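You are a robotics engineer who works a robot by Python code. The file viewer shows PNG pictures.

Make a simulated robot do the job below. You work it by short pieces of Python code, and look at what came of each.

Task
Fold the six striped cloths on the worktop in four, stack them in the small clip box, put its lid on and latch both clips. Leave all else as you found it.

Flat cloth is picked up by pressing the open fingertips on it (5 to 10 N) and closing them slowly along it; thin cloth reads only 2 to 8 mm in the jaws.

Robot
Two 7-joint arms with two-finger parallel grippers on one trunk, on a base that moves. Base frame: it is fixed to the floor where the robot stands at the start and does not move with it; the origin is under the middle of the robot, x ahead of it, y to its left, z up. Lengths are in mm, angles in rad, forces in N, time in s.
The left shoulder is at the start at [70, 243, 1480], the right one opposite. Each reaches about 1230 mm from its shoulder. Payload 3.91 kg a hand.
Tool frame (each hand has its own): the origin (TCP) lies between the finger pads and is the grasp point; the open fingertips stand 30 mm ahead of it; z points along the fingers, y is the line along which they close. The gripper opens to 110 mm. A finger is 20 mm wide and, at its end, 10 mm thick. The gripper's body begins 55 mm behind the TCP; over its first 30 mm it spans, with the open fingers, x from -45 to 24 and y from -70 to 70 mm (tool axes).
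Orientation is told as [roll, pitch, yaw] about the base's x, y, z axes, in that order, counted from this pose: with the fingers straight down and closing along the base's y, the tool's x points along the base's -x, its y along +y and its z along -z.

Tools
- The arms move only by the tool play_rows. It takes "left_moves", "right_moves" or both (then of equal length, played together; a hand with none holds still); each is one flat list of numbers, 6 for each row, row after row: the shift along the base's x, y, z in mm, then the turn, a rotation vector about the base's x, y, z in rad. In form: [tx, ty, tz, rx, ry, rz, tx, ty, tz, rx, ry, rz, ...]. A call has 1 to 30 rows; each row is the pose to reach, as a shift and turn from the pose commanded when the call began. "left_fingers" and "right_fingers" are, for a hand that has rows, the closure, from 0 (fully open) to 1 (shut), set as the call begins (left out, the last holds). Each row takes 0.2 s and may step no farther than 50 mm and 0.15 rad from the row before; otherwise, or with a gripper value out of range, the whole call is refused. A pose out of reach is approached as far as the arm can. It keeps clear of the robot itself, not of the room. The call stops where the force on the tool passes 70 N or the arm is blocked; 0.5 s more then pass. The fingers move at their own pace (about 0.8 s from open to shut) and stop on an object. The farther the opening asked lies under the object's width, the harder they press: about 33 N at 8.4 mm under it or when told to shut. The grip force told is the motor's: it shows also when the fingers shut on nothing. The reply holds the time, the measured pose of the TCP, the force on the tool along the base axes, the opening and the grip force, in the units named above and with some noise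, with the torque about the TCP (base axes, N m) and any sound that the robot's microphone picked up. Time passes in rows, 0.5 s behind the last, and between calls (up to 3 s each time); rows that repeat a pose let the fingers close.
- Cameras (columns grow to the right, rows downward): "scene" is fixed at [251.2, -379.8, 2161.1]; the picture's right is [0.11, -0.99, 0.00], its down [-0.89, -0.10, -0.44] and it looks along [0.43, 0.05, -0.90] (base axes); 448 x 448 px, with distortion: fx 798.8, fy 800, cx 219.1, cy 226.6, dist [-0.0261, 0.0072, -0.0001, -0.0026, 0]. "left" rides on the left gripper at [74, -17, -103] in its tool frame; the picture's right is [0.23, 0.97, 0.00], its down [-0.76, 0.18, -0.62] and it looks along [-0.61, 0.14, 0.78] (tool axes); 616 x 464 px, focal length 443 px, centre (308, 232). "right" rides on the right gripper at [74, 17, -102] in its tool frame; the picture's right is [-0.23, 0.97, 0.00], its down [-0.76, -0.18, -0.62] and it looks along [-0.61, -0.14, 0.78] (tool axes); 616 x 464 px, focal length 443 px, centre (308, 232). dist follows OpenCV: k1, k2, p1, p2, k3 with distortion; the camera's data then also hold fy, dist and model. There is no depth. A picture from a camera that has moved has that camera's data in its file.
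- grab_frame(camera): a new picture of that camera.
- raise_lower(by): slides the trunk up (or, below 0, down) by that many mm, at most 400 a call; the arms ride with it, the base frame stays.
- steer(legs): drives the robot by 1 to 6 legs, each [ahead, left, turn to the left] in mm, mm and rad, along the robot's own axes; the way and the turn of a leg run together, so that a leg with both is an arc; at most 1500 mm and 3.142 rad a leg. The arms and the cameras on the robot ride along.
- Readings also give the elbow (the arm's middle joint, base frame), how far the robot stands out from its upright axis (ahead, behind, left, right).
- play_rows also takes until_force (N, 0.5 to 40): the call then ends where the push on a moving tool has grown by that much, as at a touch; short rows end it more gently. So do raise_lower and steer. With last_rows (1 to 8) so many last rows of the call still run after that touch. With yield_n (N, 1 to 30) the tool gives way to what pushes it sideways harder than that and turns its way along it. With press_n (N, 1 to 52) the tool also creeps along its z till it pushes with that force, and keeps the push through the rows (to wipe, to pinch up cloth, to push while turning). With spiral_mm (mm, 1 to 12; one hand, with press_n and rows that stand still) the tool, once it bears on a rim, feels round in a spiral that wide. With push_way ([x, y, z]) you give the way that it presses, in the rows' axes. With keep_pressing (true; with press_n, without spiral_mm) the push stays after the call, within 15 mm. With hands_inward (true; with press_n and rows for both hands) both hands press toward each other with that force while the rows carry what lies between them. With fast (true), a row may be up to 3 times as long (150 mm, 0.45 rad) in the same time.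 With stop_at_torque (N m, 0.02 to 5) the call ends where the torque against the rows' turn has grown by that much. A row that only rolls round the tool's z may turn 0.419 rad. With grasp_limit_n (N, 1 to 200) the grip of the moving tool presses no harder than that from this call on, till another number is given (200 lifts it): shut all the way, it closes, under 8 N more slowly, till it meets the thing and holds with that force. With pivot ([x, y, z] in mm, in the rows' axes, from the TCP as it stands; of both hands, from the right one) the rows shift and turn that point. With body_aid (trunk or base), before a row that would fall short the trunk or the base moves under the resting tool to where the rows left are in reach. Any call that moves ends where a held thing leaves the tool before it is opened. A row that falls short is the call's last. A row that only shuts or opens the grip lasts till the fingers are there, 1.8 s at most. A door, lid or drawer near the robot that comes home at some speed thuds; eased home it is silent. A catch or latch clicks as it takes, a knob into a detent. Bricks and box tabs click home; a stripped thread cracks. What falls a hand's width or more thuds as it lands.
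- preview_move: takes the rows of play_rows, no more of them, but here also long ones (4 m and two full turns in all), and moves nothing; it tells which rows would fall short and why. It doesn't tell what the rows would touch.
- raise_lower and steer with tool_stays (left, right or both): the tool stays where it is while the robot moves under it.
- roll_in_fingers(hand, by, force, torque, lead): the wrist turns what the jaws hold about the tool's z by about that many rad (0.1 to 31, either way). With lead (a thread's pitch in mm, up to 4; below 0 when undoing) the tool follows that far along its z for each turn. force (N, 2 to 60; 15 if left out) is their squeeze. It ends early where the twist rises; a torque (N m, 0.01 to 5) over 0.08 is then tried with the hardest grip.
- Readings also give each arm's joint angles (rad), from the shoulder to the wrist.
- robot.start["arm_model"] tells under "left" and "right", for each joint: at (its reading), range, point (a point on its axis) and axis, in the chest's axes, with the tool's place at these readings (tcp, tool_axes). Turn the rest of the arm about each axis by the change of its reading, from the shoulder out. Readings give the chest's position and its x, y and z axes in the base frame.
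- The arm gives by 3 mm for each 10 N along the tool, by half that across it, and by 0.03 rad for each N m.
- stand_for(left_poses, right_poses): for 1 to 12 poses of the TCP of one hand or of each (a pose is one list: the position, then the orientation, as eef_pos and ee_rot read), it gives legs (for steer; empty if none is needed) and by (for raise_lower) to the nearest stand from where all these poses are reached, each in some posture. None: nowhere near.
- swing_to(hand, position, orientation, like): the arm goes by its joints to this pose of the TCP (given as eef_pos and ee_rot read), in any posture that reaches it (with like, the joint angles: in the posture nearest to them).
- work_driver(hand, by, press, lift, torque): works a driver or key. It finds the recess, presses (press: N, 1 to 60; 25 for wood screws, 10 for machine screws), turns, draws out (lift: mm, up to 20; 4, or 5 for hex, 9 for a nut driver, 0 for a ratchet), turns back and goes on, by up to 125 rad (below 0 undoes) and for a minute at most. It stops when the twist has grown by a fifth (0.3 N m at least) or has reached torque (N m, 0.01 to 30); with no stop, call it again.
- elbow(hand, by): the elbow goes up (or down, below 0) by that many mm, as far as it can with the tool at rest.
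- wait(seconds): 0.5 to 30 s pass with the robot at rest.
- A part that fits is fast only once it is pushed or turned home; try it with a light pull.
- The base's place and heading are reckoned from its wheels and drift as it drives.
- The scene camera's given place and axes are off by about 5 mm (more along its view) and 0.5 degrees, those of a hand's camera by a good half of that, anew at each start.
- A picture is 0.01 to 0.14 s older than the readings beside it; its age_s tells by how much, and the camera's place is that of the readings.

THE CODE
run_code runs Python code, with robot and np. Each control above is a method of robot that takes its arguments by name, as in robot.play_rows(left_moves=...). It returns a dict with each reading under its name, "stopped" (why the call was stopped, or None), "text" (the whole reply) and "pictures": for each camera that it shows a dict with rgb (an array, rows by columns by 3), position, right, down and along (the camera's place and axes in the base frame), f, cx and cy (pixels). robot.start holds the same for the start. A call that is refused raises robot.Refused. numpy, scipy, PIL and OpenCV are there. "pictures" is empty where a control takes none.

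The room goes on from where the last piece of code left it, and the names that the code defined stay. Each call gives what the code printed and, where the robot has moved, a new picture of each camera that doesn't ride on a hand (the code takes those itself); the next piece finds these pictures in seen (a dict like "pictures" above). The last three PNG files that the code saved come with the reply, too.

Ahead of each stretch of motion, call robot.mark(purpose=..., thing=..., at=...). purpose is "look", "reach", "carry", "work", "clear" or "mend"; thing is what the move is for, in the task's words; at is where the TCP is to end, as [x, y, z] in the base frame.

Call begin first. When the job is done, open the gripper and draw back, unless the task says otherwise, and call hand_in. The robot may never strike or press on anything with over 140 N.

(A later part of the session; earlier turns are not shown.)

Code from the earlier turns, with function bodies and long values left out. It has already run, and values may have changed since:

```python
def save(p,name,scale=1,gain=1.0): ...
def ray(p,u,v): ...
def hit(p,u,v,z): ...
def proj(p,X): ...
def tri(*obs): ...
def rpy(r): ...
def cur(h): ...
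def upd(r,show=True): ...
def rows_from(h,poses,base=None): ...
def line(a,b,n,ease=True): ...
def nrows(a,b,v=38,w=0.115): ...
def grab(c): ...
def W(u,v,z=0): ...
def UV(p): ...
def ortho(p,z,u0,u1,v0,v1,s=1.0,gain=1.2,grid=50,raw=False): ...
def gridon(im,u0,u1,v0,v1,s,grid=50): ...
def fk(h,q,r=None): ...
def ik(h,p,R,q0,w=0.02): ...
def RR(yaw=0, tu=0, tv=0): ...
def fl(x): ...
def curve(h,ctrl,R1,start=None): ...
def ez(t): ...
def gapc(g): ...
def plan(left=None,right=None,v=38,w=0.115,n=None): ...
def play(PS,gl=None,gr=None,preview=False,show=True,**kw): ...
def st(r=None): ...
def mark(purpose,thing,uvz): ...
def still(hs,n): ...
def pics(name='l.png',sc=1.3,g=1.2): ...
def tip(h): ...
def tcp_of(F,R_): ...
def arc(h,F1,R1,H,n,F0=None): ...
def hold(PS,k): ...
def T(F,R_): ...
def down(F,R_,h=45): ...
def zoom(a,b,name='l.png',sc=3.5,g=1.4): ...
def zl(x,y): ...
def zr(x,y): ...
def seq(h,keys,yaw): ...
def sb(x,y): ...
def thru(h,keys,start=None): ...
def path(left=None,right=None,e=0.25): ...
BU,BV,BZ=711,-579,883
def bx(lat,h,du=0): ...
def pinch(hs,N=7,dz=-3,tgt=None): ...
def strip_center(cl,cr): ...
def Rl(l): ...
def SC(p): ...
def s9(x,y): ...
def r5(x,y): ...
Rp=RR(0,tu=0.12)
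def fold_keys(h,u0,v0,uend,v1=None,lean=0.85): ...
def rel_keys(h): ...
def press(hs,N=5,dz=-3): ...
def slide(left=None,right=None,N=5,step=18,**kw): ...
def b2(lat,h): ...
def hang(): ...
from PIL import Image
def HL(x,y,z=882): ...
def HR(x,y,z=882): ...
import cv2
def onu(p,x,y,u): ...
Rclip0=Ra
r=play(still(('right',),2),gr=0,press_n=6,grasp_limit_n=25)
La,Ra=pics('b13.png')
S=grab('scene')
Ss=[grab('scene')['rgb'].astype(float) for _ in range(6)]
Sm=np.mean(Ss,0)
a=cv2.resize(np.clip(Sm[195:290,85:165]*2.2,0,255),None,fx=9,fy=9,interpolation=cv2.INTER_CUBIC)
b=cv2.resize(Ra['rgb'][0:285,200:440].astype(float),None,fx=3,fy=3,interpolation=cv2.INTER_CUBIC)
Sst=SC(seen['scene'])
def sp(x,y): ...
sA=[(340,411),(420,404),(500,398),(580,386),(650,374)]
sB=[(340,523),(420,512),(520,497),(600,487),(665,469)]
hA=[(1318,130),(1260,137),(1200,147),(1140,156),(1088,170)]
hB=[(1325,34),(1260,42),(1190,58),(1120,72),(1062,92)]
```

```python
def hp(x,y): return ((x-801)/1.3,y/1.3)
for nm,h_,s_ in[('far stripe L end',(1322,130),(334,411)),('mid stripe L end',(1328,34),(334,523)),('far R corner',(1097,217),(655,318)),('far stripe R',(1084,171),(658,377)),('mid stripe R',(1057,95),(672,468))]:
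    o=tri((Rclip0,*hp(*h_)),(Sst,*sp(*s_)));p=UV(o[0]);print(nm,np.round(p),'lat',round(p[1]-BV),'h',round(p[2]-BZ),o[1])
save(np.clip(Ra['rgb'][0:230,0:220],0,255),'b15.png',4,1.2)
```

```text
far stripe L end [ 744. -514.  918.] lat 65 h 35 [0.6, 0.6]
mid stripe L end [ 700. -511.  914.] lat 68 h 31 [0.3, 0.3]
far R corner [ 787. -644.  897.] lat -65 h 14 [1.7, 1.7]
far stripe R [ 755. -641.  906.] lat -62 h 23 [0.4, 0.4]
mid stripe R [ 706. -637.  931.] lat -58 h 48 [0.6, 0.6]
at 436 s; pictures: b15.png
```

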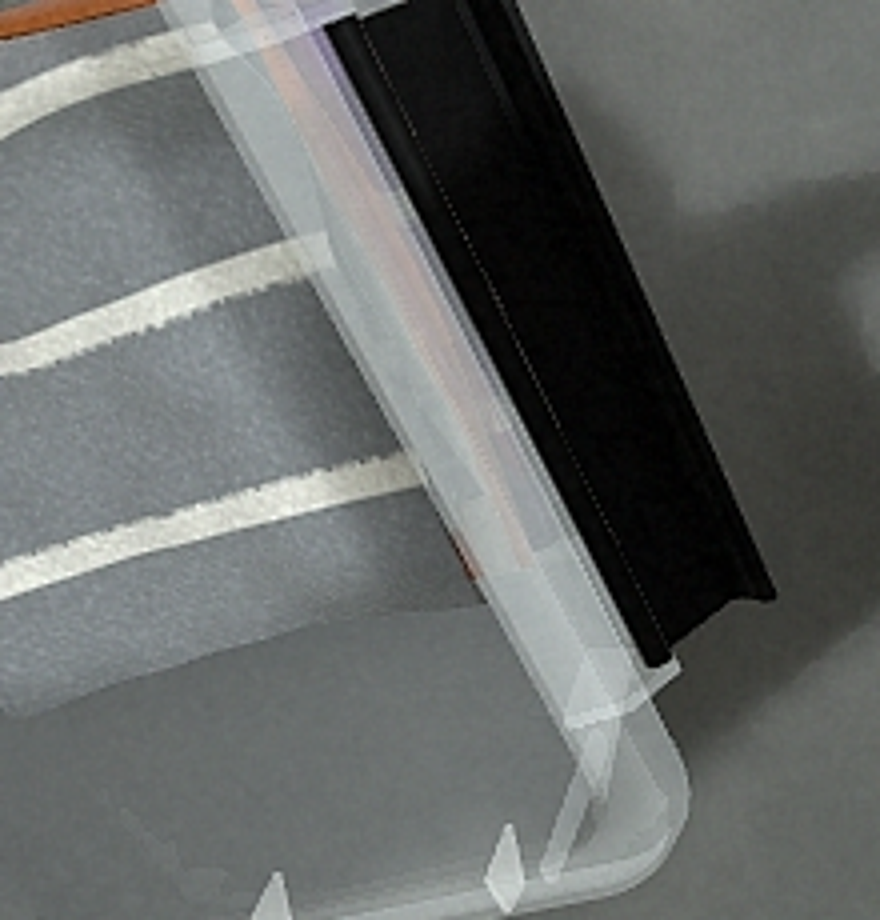

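```python
K=[(bx(70,266,0),Rl(.1),36),(bx(-35,252,0),Rl(.3),30),(bx(-60,210,0),Rl(.4),24),(bx(-76,170,0),Rl(.45),20),(bx(-76,146,0),Rl(.45),15),(bx(-50,140,0),Rl(.45),15),(bx(-18,128,0),Rl(.42),15),(bx(12,106,0),Rl(.36),15),(bx(32,84,0),Rl(.28),15),(bx(42,63,0),Rl(.2),14)]
mark('carry','brown cloth',T(K[-1][0],K[-1][1]))
PS=path(right=K);print(len(PS['right']))
t=play(PS,preview=True)
if 'every row' in t:
    play(PS)
La,Ra=pics('b16.png')
S=grab('scene')
save(S['rgb'][150:330,170:400],'b16s.png',4.5,1.7)
```

```text
25
every row is in reach
t=441.1 stop=None
  left uvz [ 690.6   20.8 1050.3] rot [-0.003, 0.002, -1.574] F [0.1 0.3 0.6] gap 16.4 gf 0.0 elb [ 665.  523. 1177.]
  right uvz [ 710.7 -531.   975. ] rot [-0.199, -0.007, -0.003] F [-0.2 -0.2  0.4] gap 3.0 gf 33.1 elb [ 287. -600. 1426.]
at 441 s; pictures: scene, b16.png, b16s.png
```

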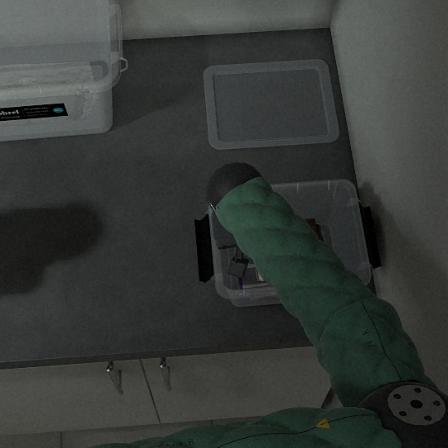

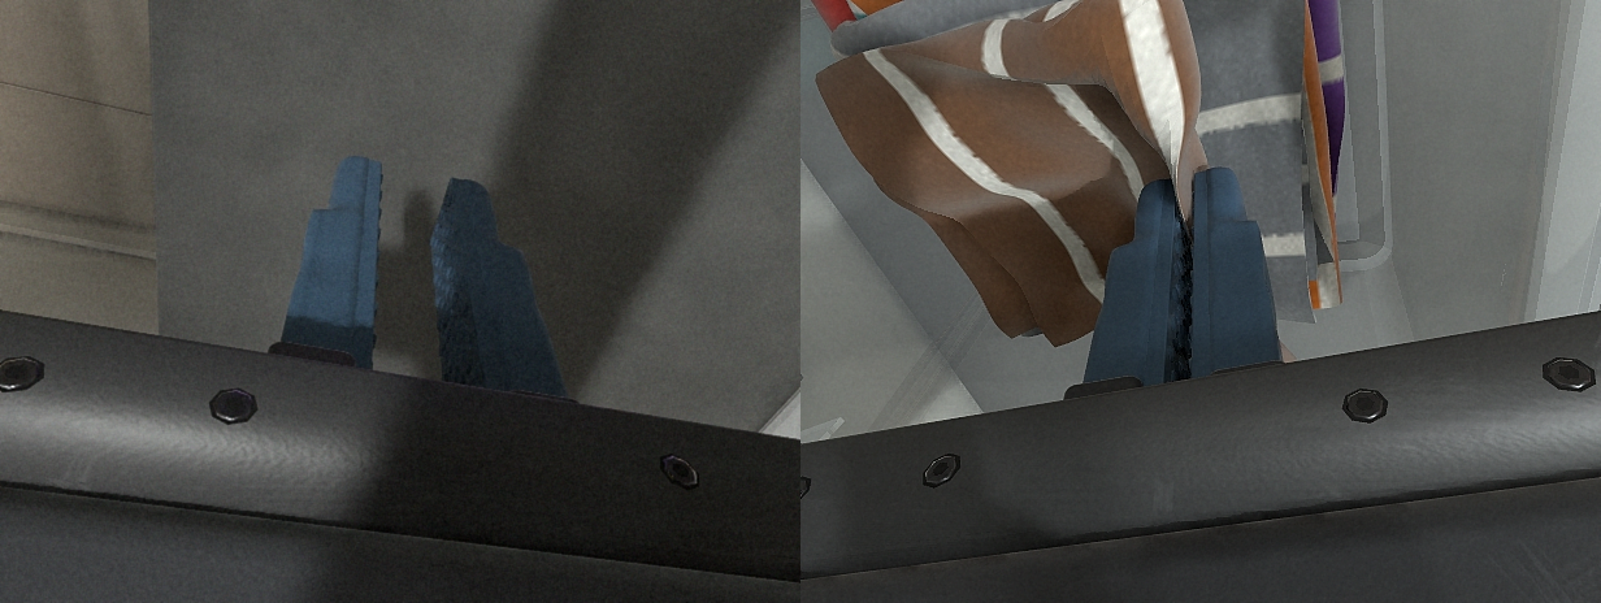

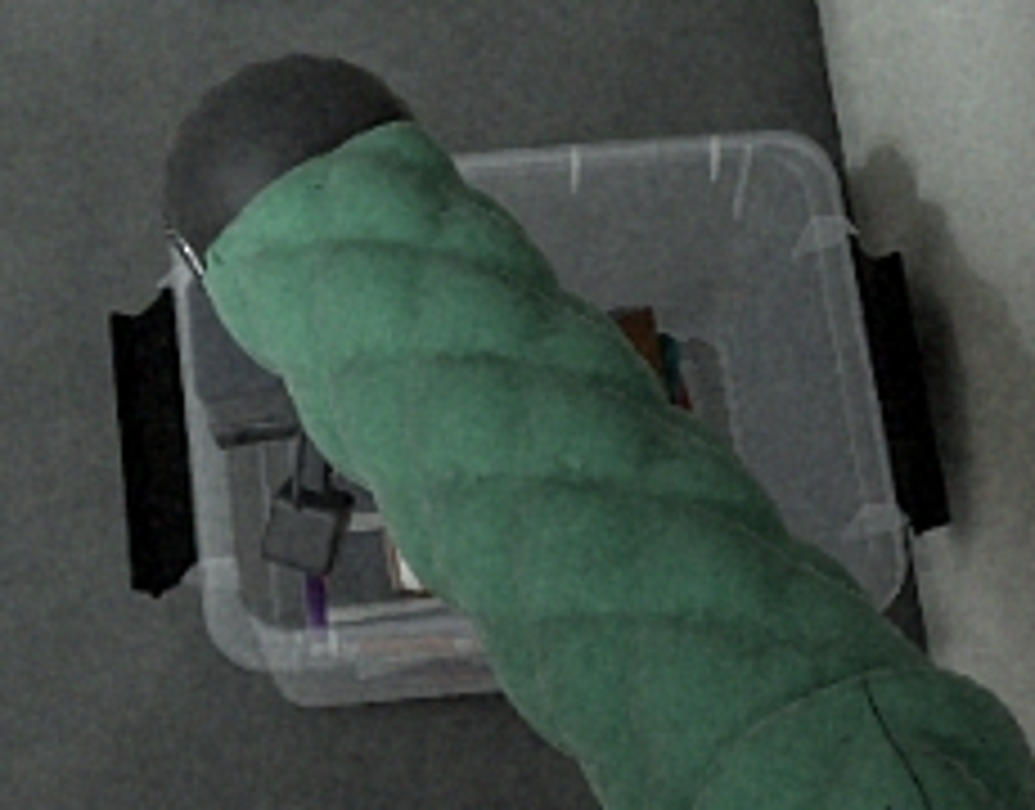

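```python
t0=tip('right')
mark('clear','brown cloth',(690,-560,1085))
PS=hold(path(right=[((t0[0],t0[1]+3,t0[2]+35),Rl(.15),16),((705,-545,1020),Rl(.06),28),((685,-565,1055),RR(0),26)]),2)
play(PS,gr=60)
La,Ra=pics('b17.png')
S=grab('scene')
save(S['rgb'][150:330,170:400],'b17s.png',4.5,1.7)
```

```text
t=443.6 stop=None
  left uvz [ 690.2   21.2 1050.5] rot [-0.003, 0.002, -1.574] F [-0.1  0.4  0.7] gap 16.4 gf 0.0 elb [ 665.  523. 1177.]
  right uvz [ 684.9 -564.8 1085.8] rot [0.002, -0.002, -0.0] F [0.2 0.3 0.4] gap 60.2 gf 0.0 elb [ 230. -606. 1504.]
at 444 s; pictures: scene, b17.png, b17s.png
```

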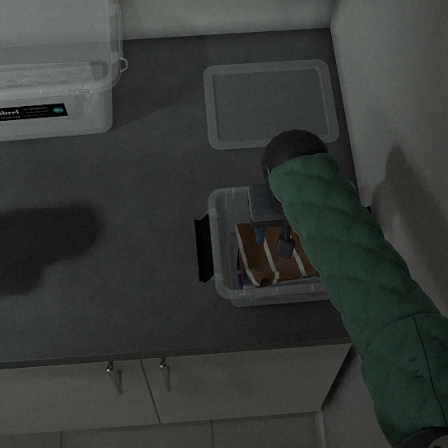

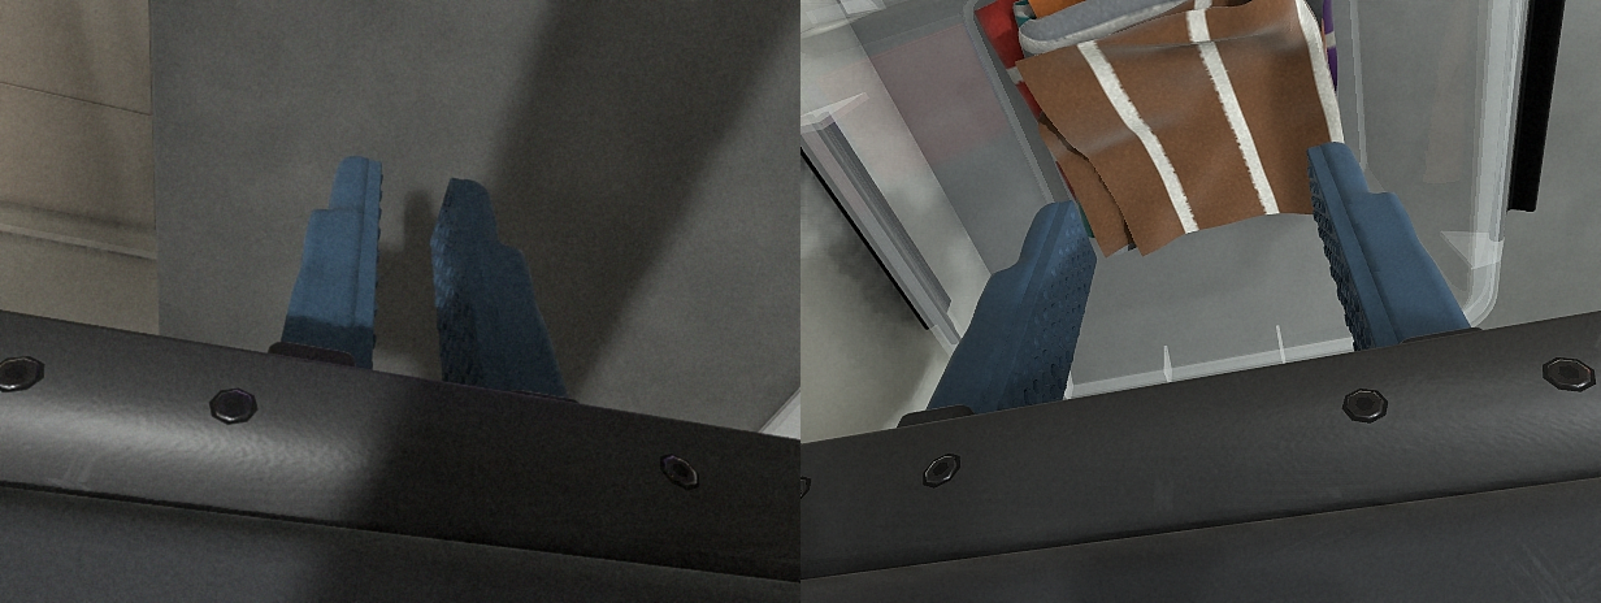

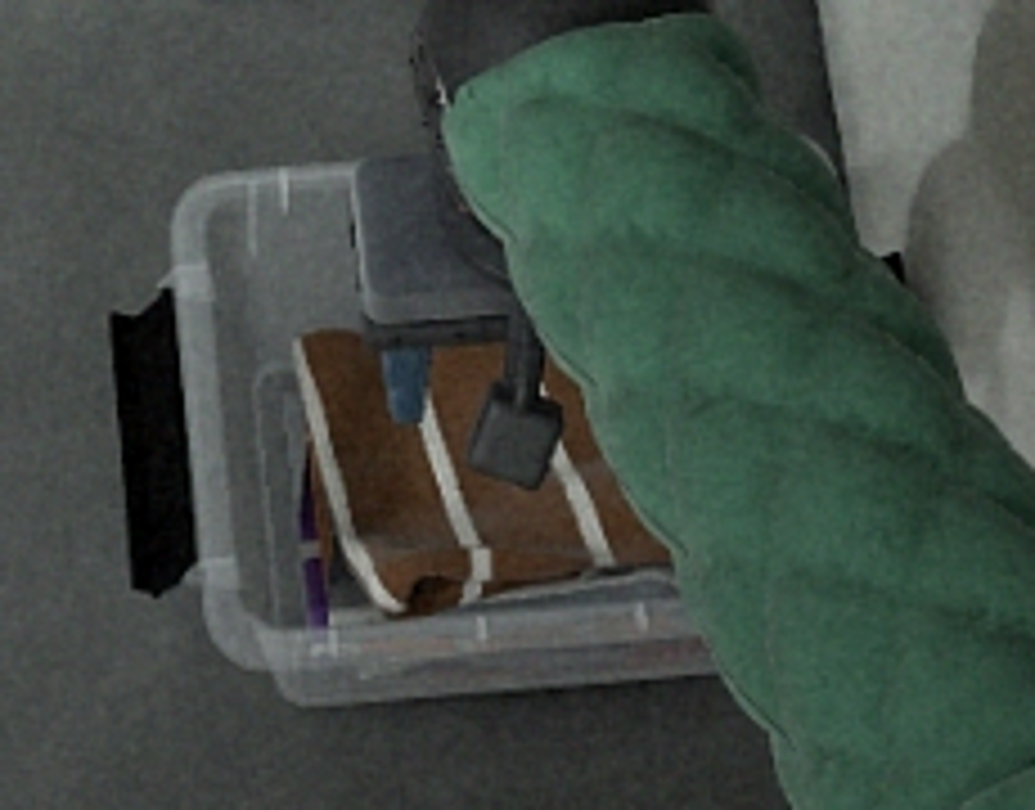

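```python
Rst=Ra
Sm=dict(S);Sm['rgb']=np.mean([grab('scene')['rgb'].astype(float) for _ in range(4)],0).astype(np.uint8)
A=np.array(ortho(Ra,930,620,820,-690,-470,3.4,1.3,grid=20));B=np.array(ortho(SC(Sm),930,620,820,-690,-470,3.4,2.0,grid=20))
save(np.hstack([A,B]),'b18.png')
save(Ra['rgb'][0:215,130:440],'b18z.png',4.6,1.4)
```

```text
at 444 s; pictures: b18.png, b18z.png
```

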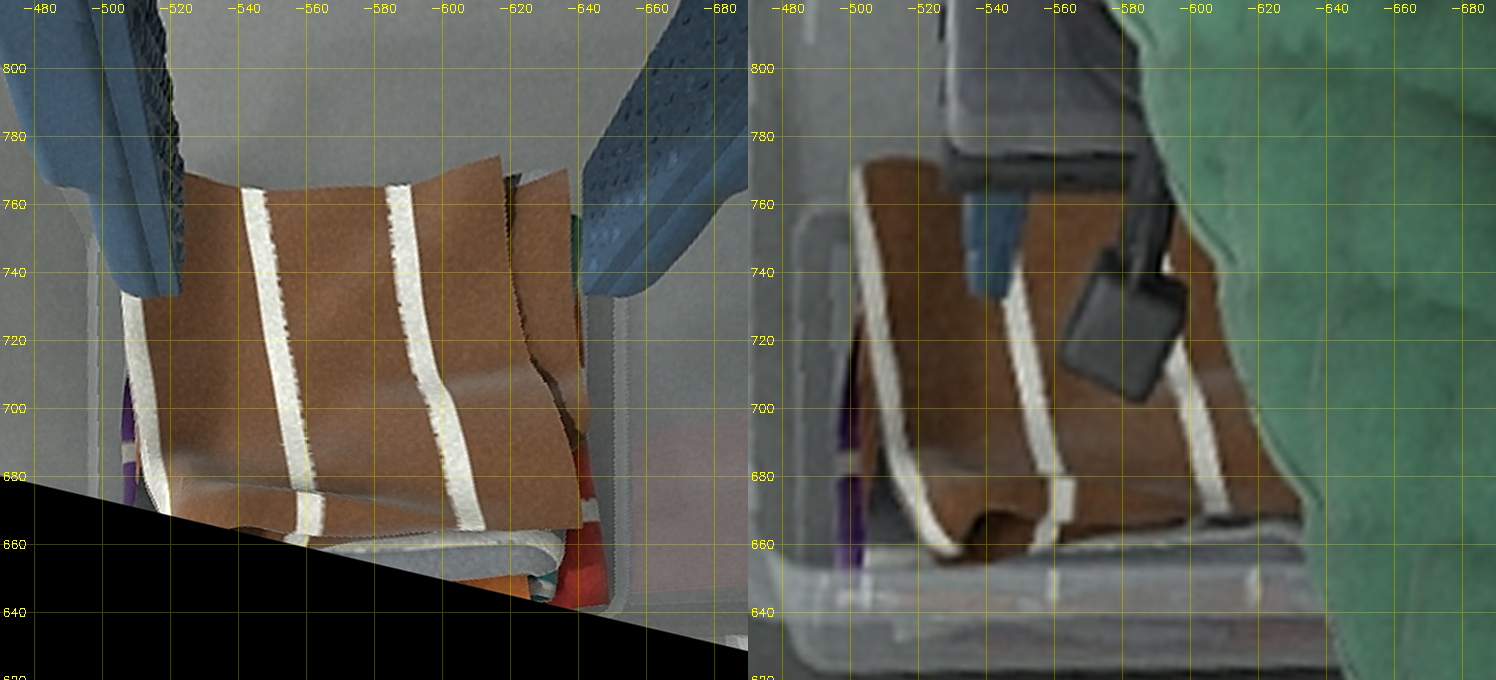

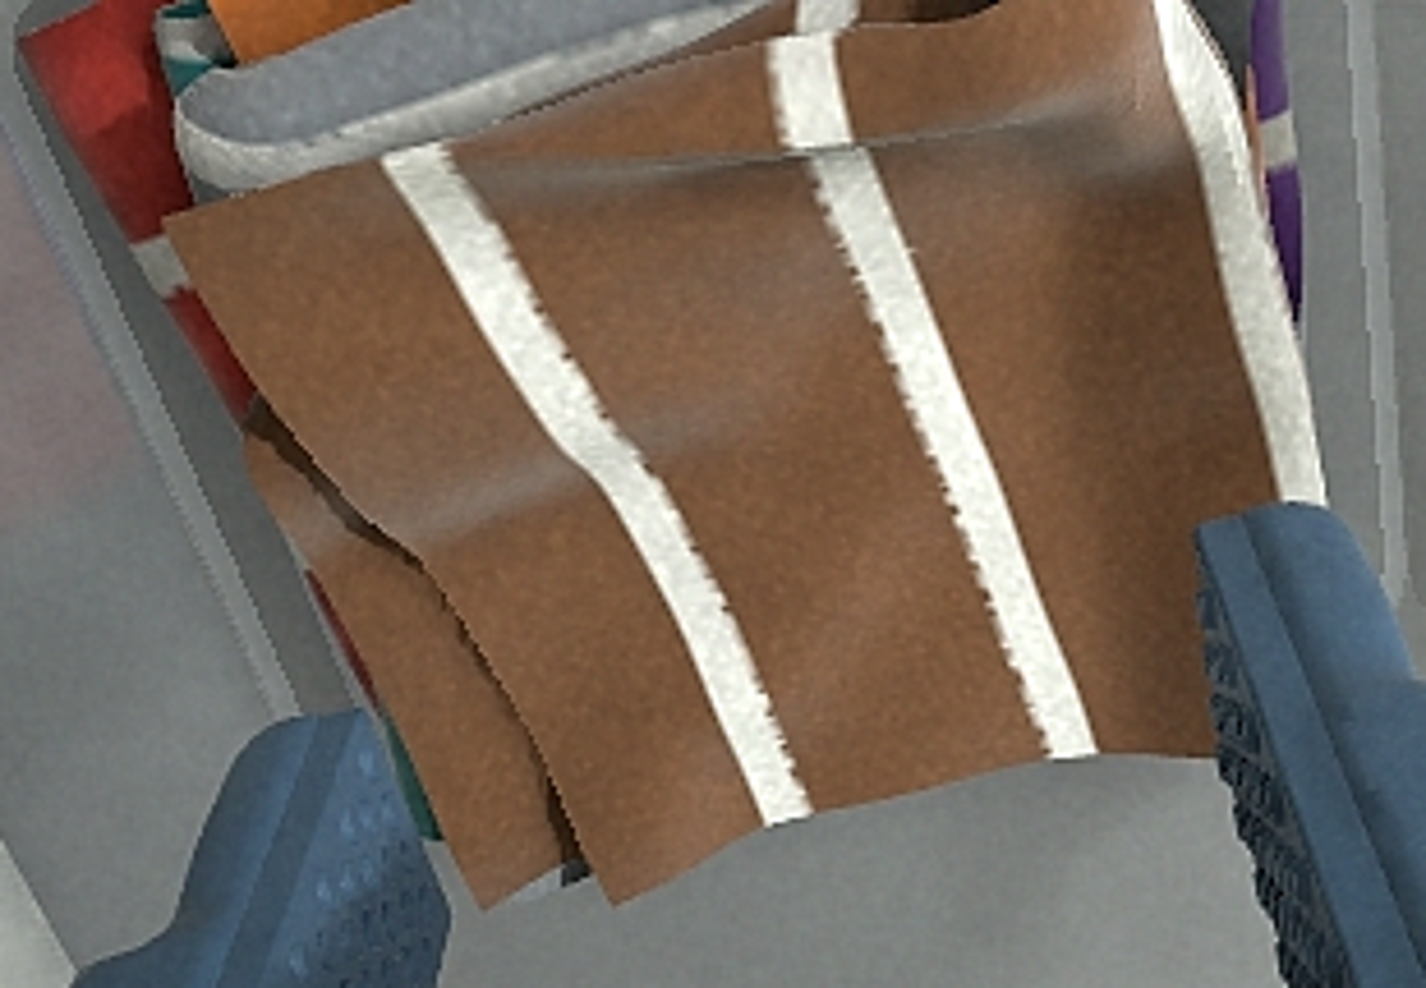

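```python
mark('work','brown cloth',T((668,-553,915),Rp))
PS=path(right=[((692,-555,1000),RR(0,tu=.08),28),((690,-553,958),Rp,18),((670,-553,930),Rp,12)])
play(PS,gr=34)
PS=path(right=[((666,-553,903),Rp,5)])
r=play(PS,until_force=3)
print(tip('right'))
La,Ra=pics('b19.png')
```

```text
t=446.1 stop=None
  left uvz [ 690.4   21.  1050.5] rot [-0.003, 0.002, -1.574] F [0.1 0.3 0.5] gap 16.4 gf 0.0 elb [ 665.  523. 1177.]
  right uvz [ 673.9 -553.8  959.7] rot [-0.005, 0.124, -0.0] F [0.3 0.3 0.5] gap 33.6 gf 0.0 elb [ 276. -602. 1434.]
t=448.1 stop=stopped in row 6 (right hand): the force on the tool changed by as much as was asked; the commanded pose now lies on the row's line, as far along as the tool got
  left uvz [ 690.5   20.8 1050.3] rot [-0.003, 0.002, -1.574] F [0.1 0.2 0.5] gap 16.4 gf 0.0 elb [ 665.  523. 1177.]
  right uvz [ 670.9 -553.8  937.2] rot [0.005, 0.124, -0.0] F [0.4 0.6 3.2] gap 33.6 gf 0.1 elb [ 281. -600. 1423.]
[ 667.2 -553.6  907.4]
at 448 s; pictures: scene, b19.png
```

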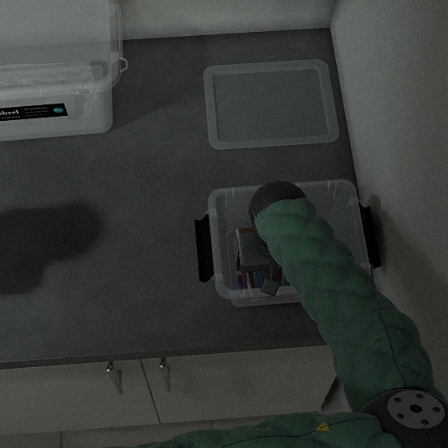

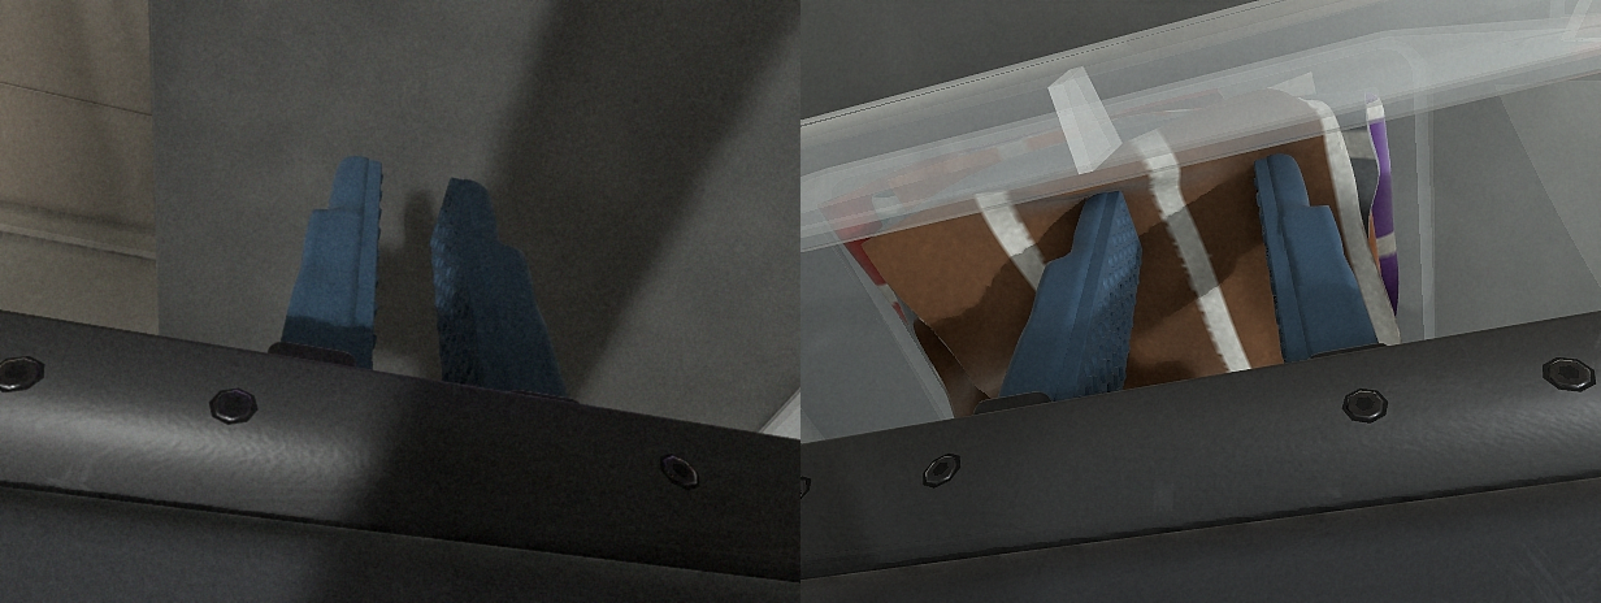

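```python
mark('clear','brown cloth',(690,-570,1095))
PS=path(right=[((670,-554,950),Rp,18),((680,-558,1020),RR(0,tu=.06),30),((690,-570,1065),RR(0),28)])
play(PS)
La,Ra=pics('b20.png')
Rst2=Ra
S=grab('scene')
save(Ra['rgb'][0:215,130:440],'b20z.png',4,1.4)
save(S['rgb'][40:330,170:400],'b20s.png',4,1.7)
```

```text
t=450.1 stop=None
  left uvz [ 690.7   20.8 1050.3] rot [-0.005, 0.002, -1.574] F [0.2 0.1 0.6] gap 16.4 gf 0.1 elb [ 665.  523. 1177.]
  right uvz [ 690.3 -569.5 1094.7] rot [-0.005, -0.002, -0.0] F [0.  0.1 0.4] gap 33.6 gf 0.1 elb [ 231. -606. 1507.]
at 450 s; pictures: scene, b20.png, b20z.png, b20s.png
```

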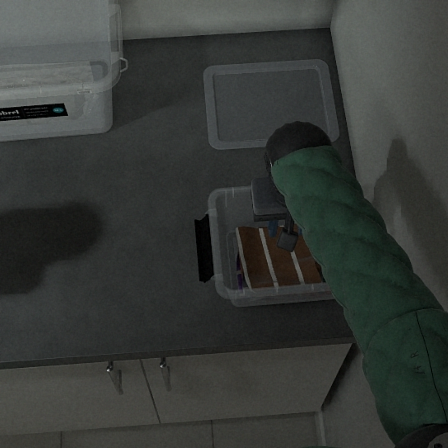

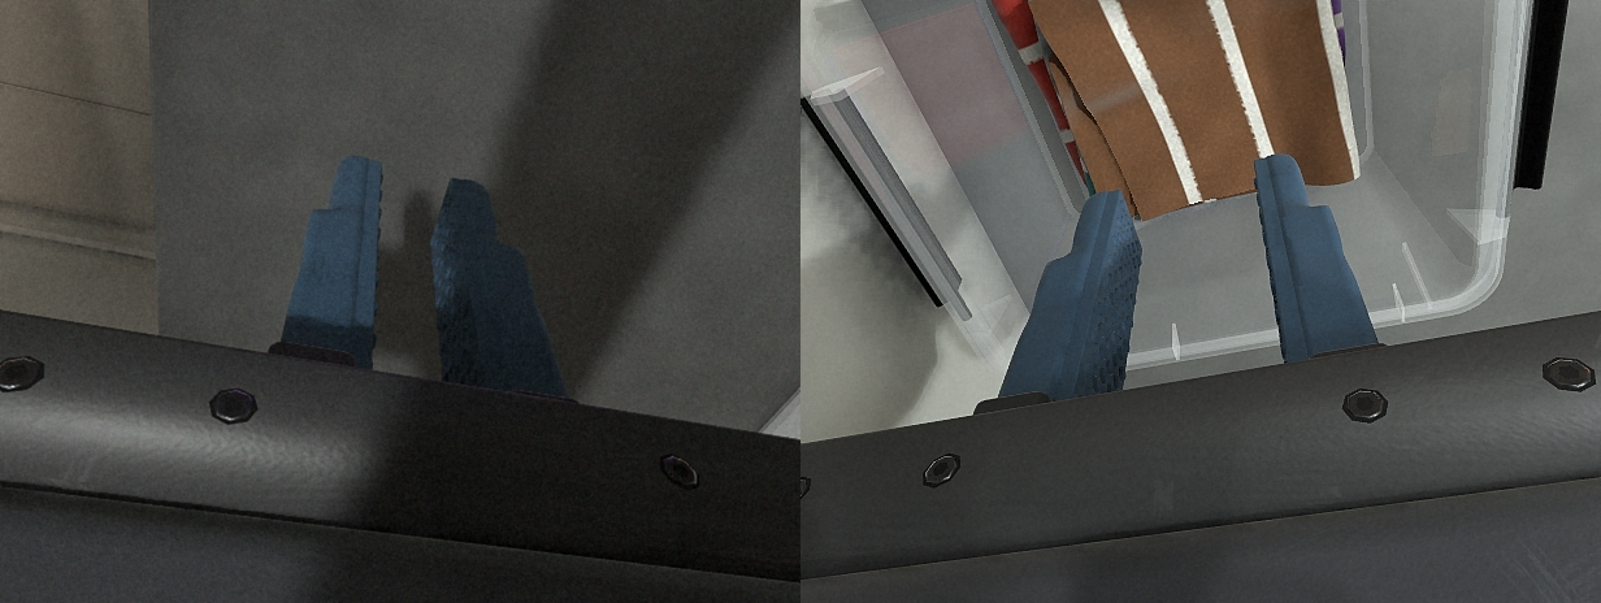

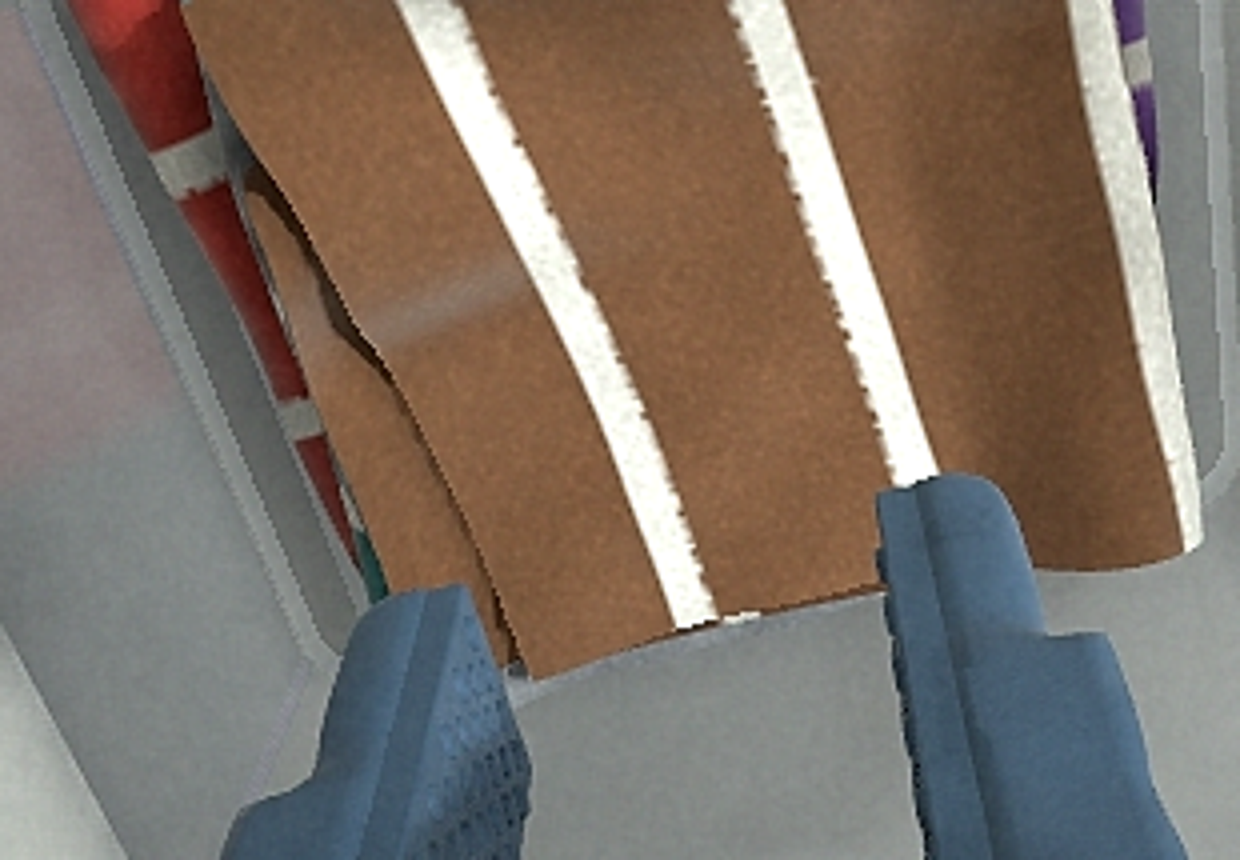

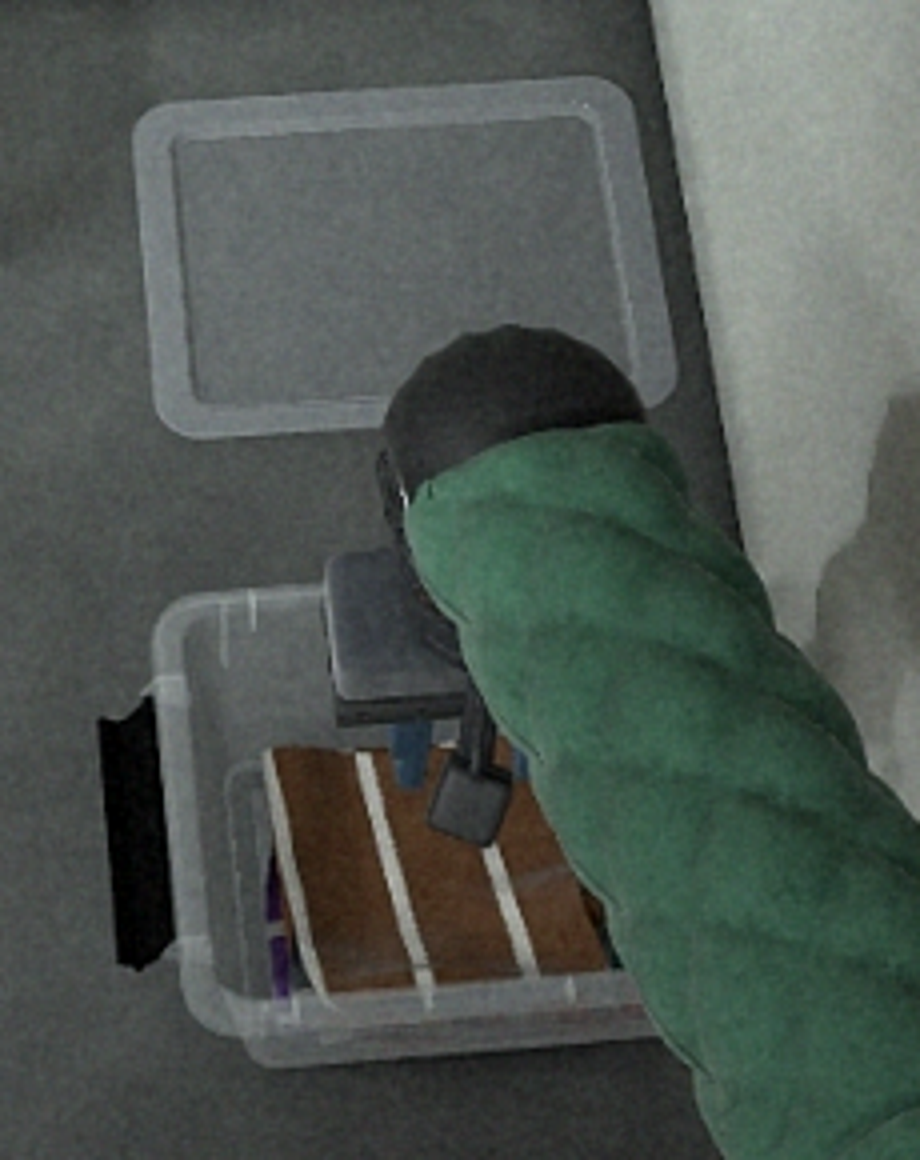

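```python
Sm=dict(S);Sm['rgb']=np.mean([grab('scene')['rgb'].astype(float) for _ in range(6)],0).astype(np.uint8)
A=np.array(ortho(SC(Sm),886,920,1170,-750,-440,3.6,2.2,grid=20))
save(A,'l0.png')
B=np.array(ortho(Rst2,997,640,840,-750,-410,4,1.3,grid=20))
save(B,'l1.png')
```

```text
at 450 s; pictures: l0.png, l1.png
```

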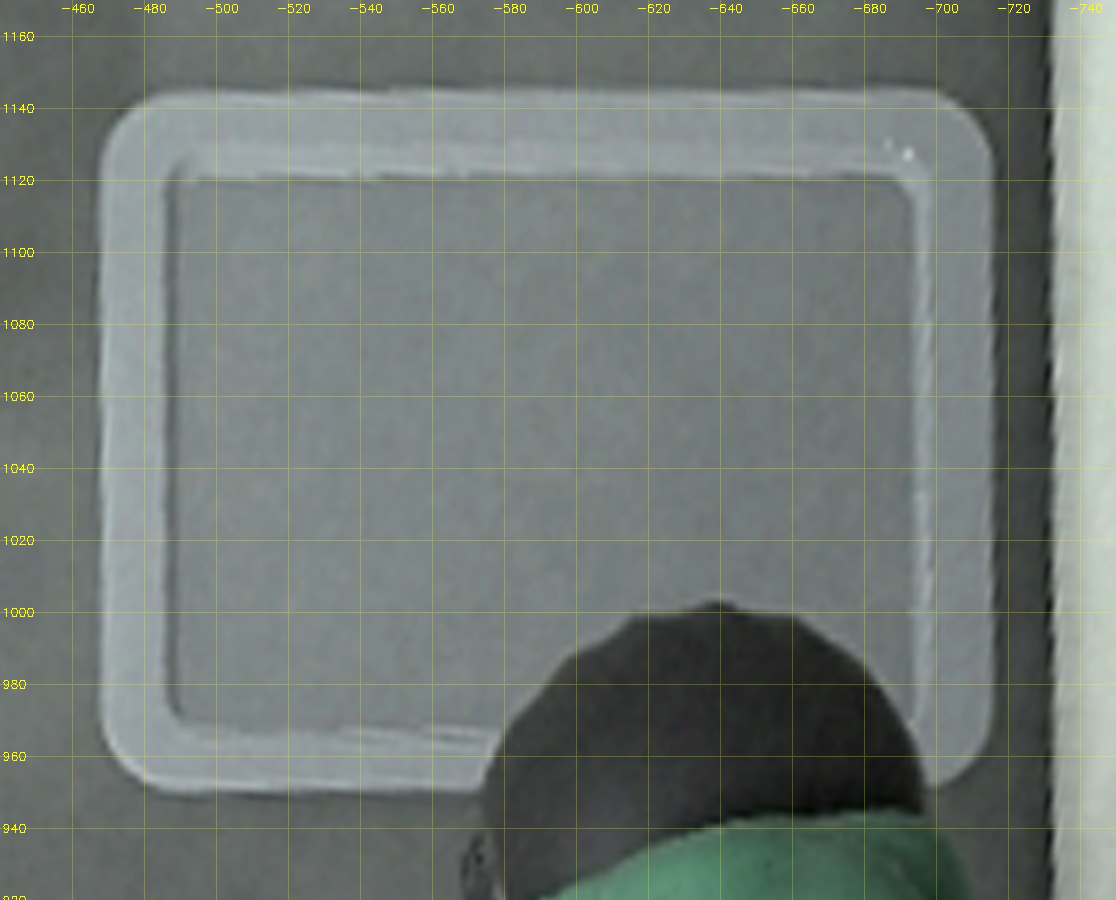

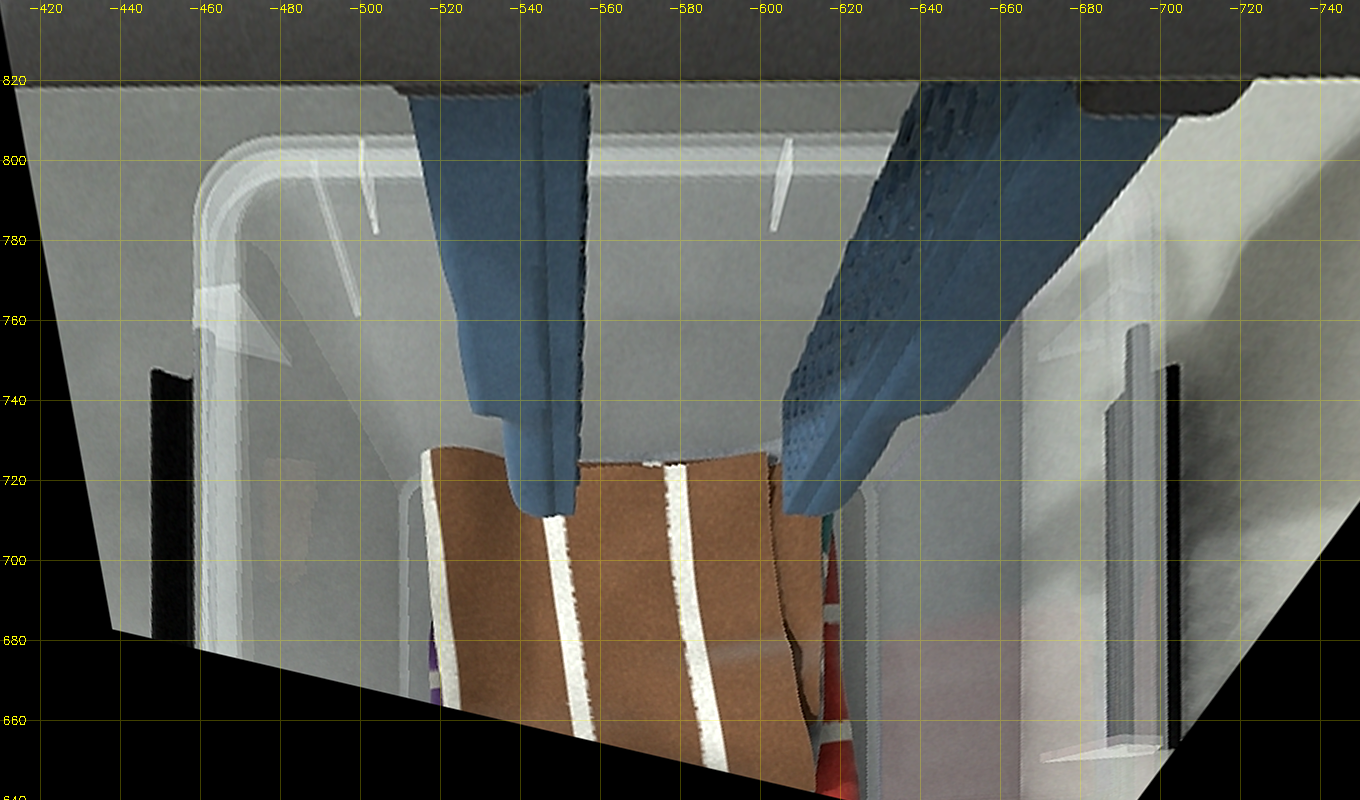

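```python
A=cv2.resize(np.clip(Rst['rgb'][0:260,500:616]*1.5,0,255),None,fx=4,fy=4,interpolation=cv2.INTER_CUBIC)
B=cv2.resize(np.clip(Rst['rgb'][40:300,0:150]*1.2,0,255),None,fx=4,fy=4,interpolation=cv2.INTER_CUBIC)
save(np.clip(np.hstack([B,A]),0,255).astype(np.uint8),'c0.png')
g=lambda a:np.clip((a/255.)**0.6*330,0,255)
A=cv2.resize(g(Sst['rgb'][200:295,185:235]),None,fx=10,fy=10,interpolation=cv2.INTER_CUBIC)
B=cv2.resize(g(Sst['rgb'][190:285,345:395]),None,fx=10,fy=10,interpolation=cv2.INTER_CUBIC)
save(np.clip(np.hstack([A,B]),0,255).astype(np.uint8),'c1.png')
import os
print([f for f in os.listdir('.') if f.startswith('b15') or f.startswith('b13') or f.startswith('g35')])
I=np.array(Image.open('b15.png').convert('RGB')).astype(float)
save(np.clip((I/255.)**0.5*300,0,255).astype(np.uint8),'c2.png')
```

```text
['b13s.png', 'b15.png', 'b13.png', 'g35.png', 'g35s.png']
at 450 s; pictures: c0.png, c1.png, c2.png
```

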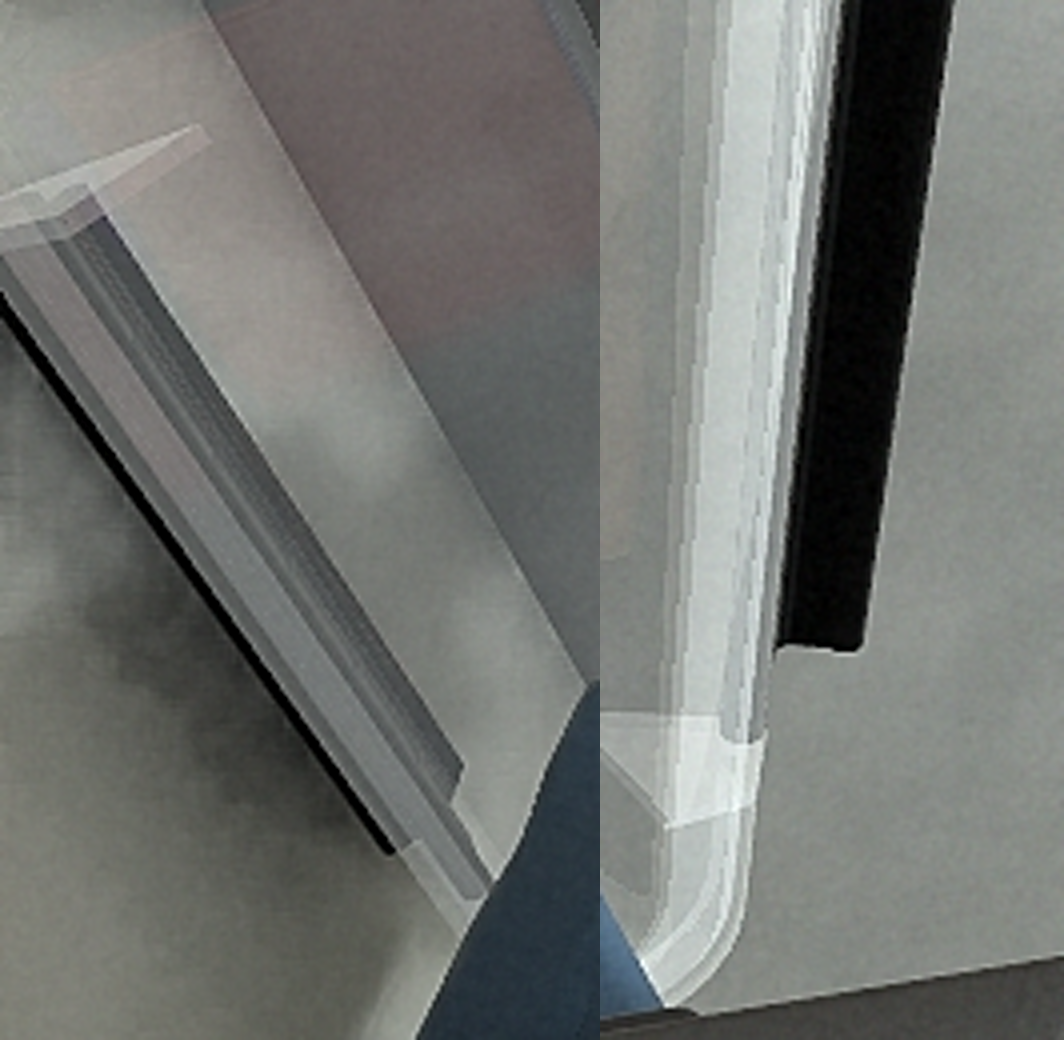

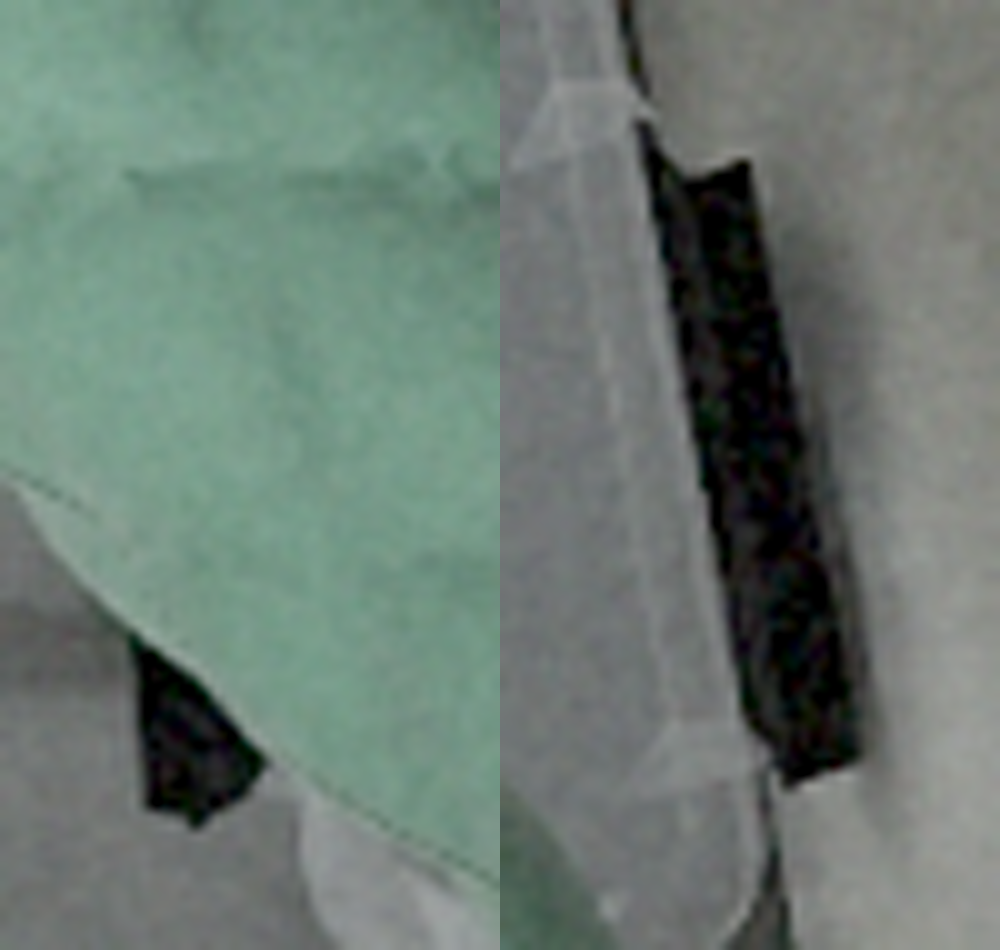

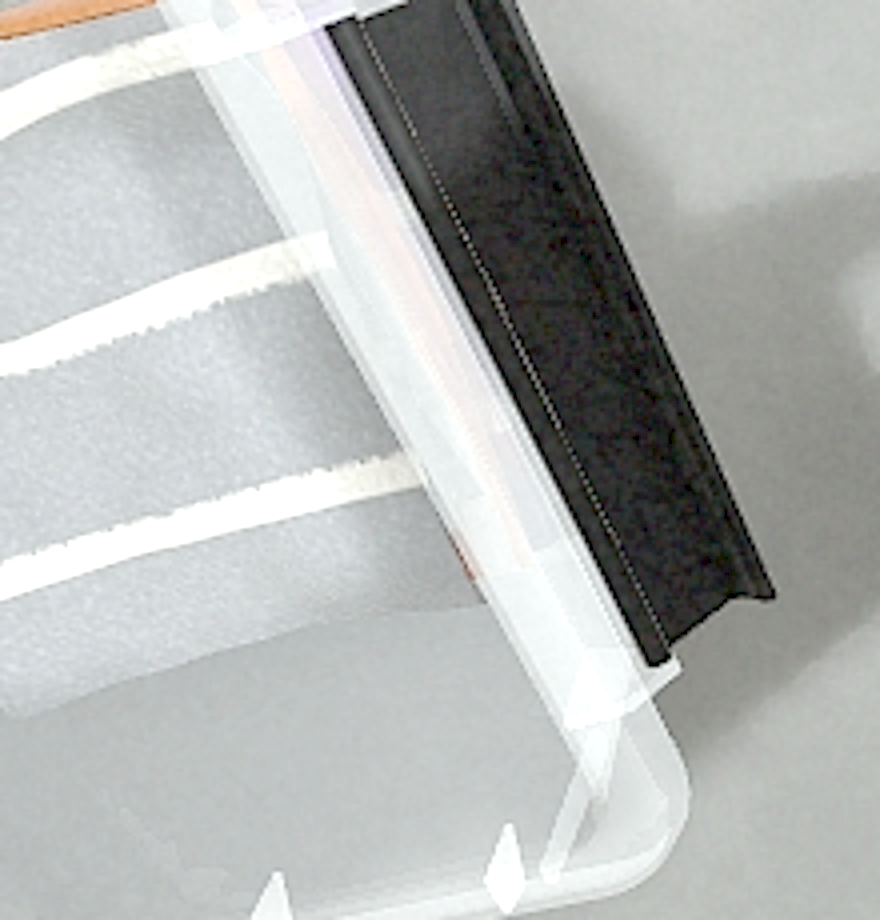

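```python
P13=dict(Rst2);P13['position']=np.array(Rst2['position'])+W(704,-329,1167.8)-W(690.3,-569.5,1094.7)
f4=lambda x,y,x0=0,y0=0:(x0+x/4-.375,y0+y/4-.375)
for nm,a,b in[('hinge far',f4(657,660),f4(142,738,500)),('tip far',f4(774,597),f4(260,648,500)),('bracket',f4(677,664),f4(163,742,500))]:
    o=tri((P13,*a),(Rst,*b));print(nm,np.round(UV(o[0]),1),o[1])
def onu(p,x,y,u):
    a=UV(hit(p,x,y,900));b=UV(hit(p,x,y,1000));t=(u-a[0])/(b[0]-a[0]);return np.round(a+t*(b-a),1)
for U in(762,765):
    print('U',U)
    print(' L: hinge',onu(P13,*f4(657,660),U),'inner corner',onu(P13,*f4(737,597),U),'tip',onu(P13,*f4(774,597),U),'Rst tip',onu(Rst,*f4(260,648,500),U))
    print(' R: hinge',onu(Rst,*f4(475,892,0,40),U),'elbow',onu(Rst,*f4(462,768,0,40),U),'tip',onu(Rst,*f4(392,853,0,40),U))
f10=lambda x,y,x0,y0:(x0+x/10-.45,y0+y/10-.45)
for nm,a,b in[('R tip far',f10(247,160,345,190),f4(392,853,0,40)),('R elbow near',f10(285,787,345,190),f4(85,188,0,40))]:
    o=tri((Sst,*a),(Rst,*b));print(nm,np.round(UV(o[0]),1),o[1])
```

```text
hinge far [ 768.4 -454.   981.6] [0.1, 0.1]
tip far [ 766.8 -433.   968.3] [0.3, 0.3]
bracket [ 770.2 -450.9  981.2] [0.2, 0.2]
U 762
 L: hinge [ 762.  -447.3  995.2] inner corner [ 762.  -436.5  976.3] tip [ 762.  -428.5  979.7] Rst tip [ 762.  -436.3  974.7]
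 R: hinge [ 762.  -699.4  990.7] elbow [ 762.  -714.3  956.3] tip [ 762.  -718.9  976.6]
U 765
 L: hinge [ 765.  -450.4  988.9] inner corner [ 765.  -439.4  969.6] tip [ 765.  -431.1  973.1] Rst tip [ 765.  -434.1  970.4]
 R: hinge [ 765.  -702.4  986.8] elbow [ 765.  -717.6  951.6] tip [ 765.  -722.4  972.4]
R tip far [ 771.9 -728.8  964.5] [1.2, 1.2]
R elbow near [ 663.1 -719.3  950.8] [1.4, 1.4]
at 450 s; pictures: none, as the robot has not moved
```

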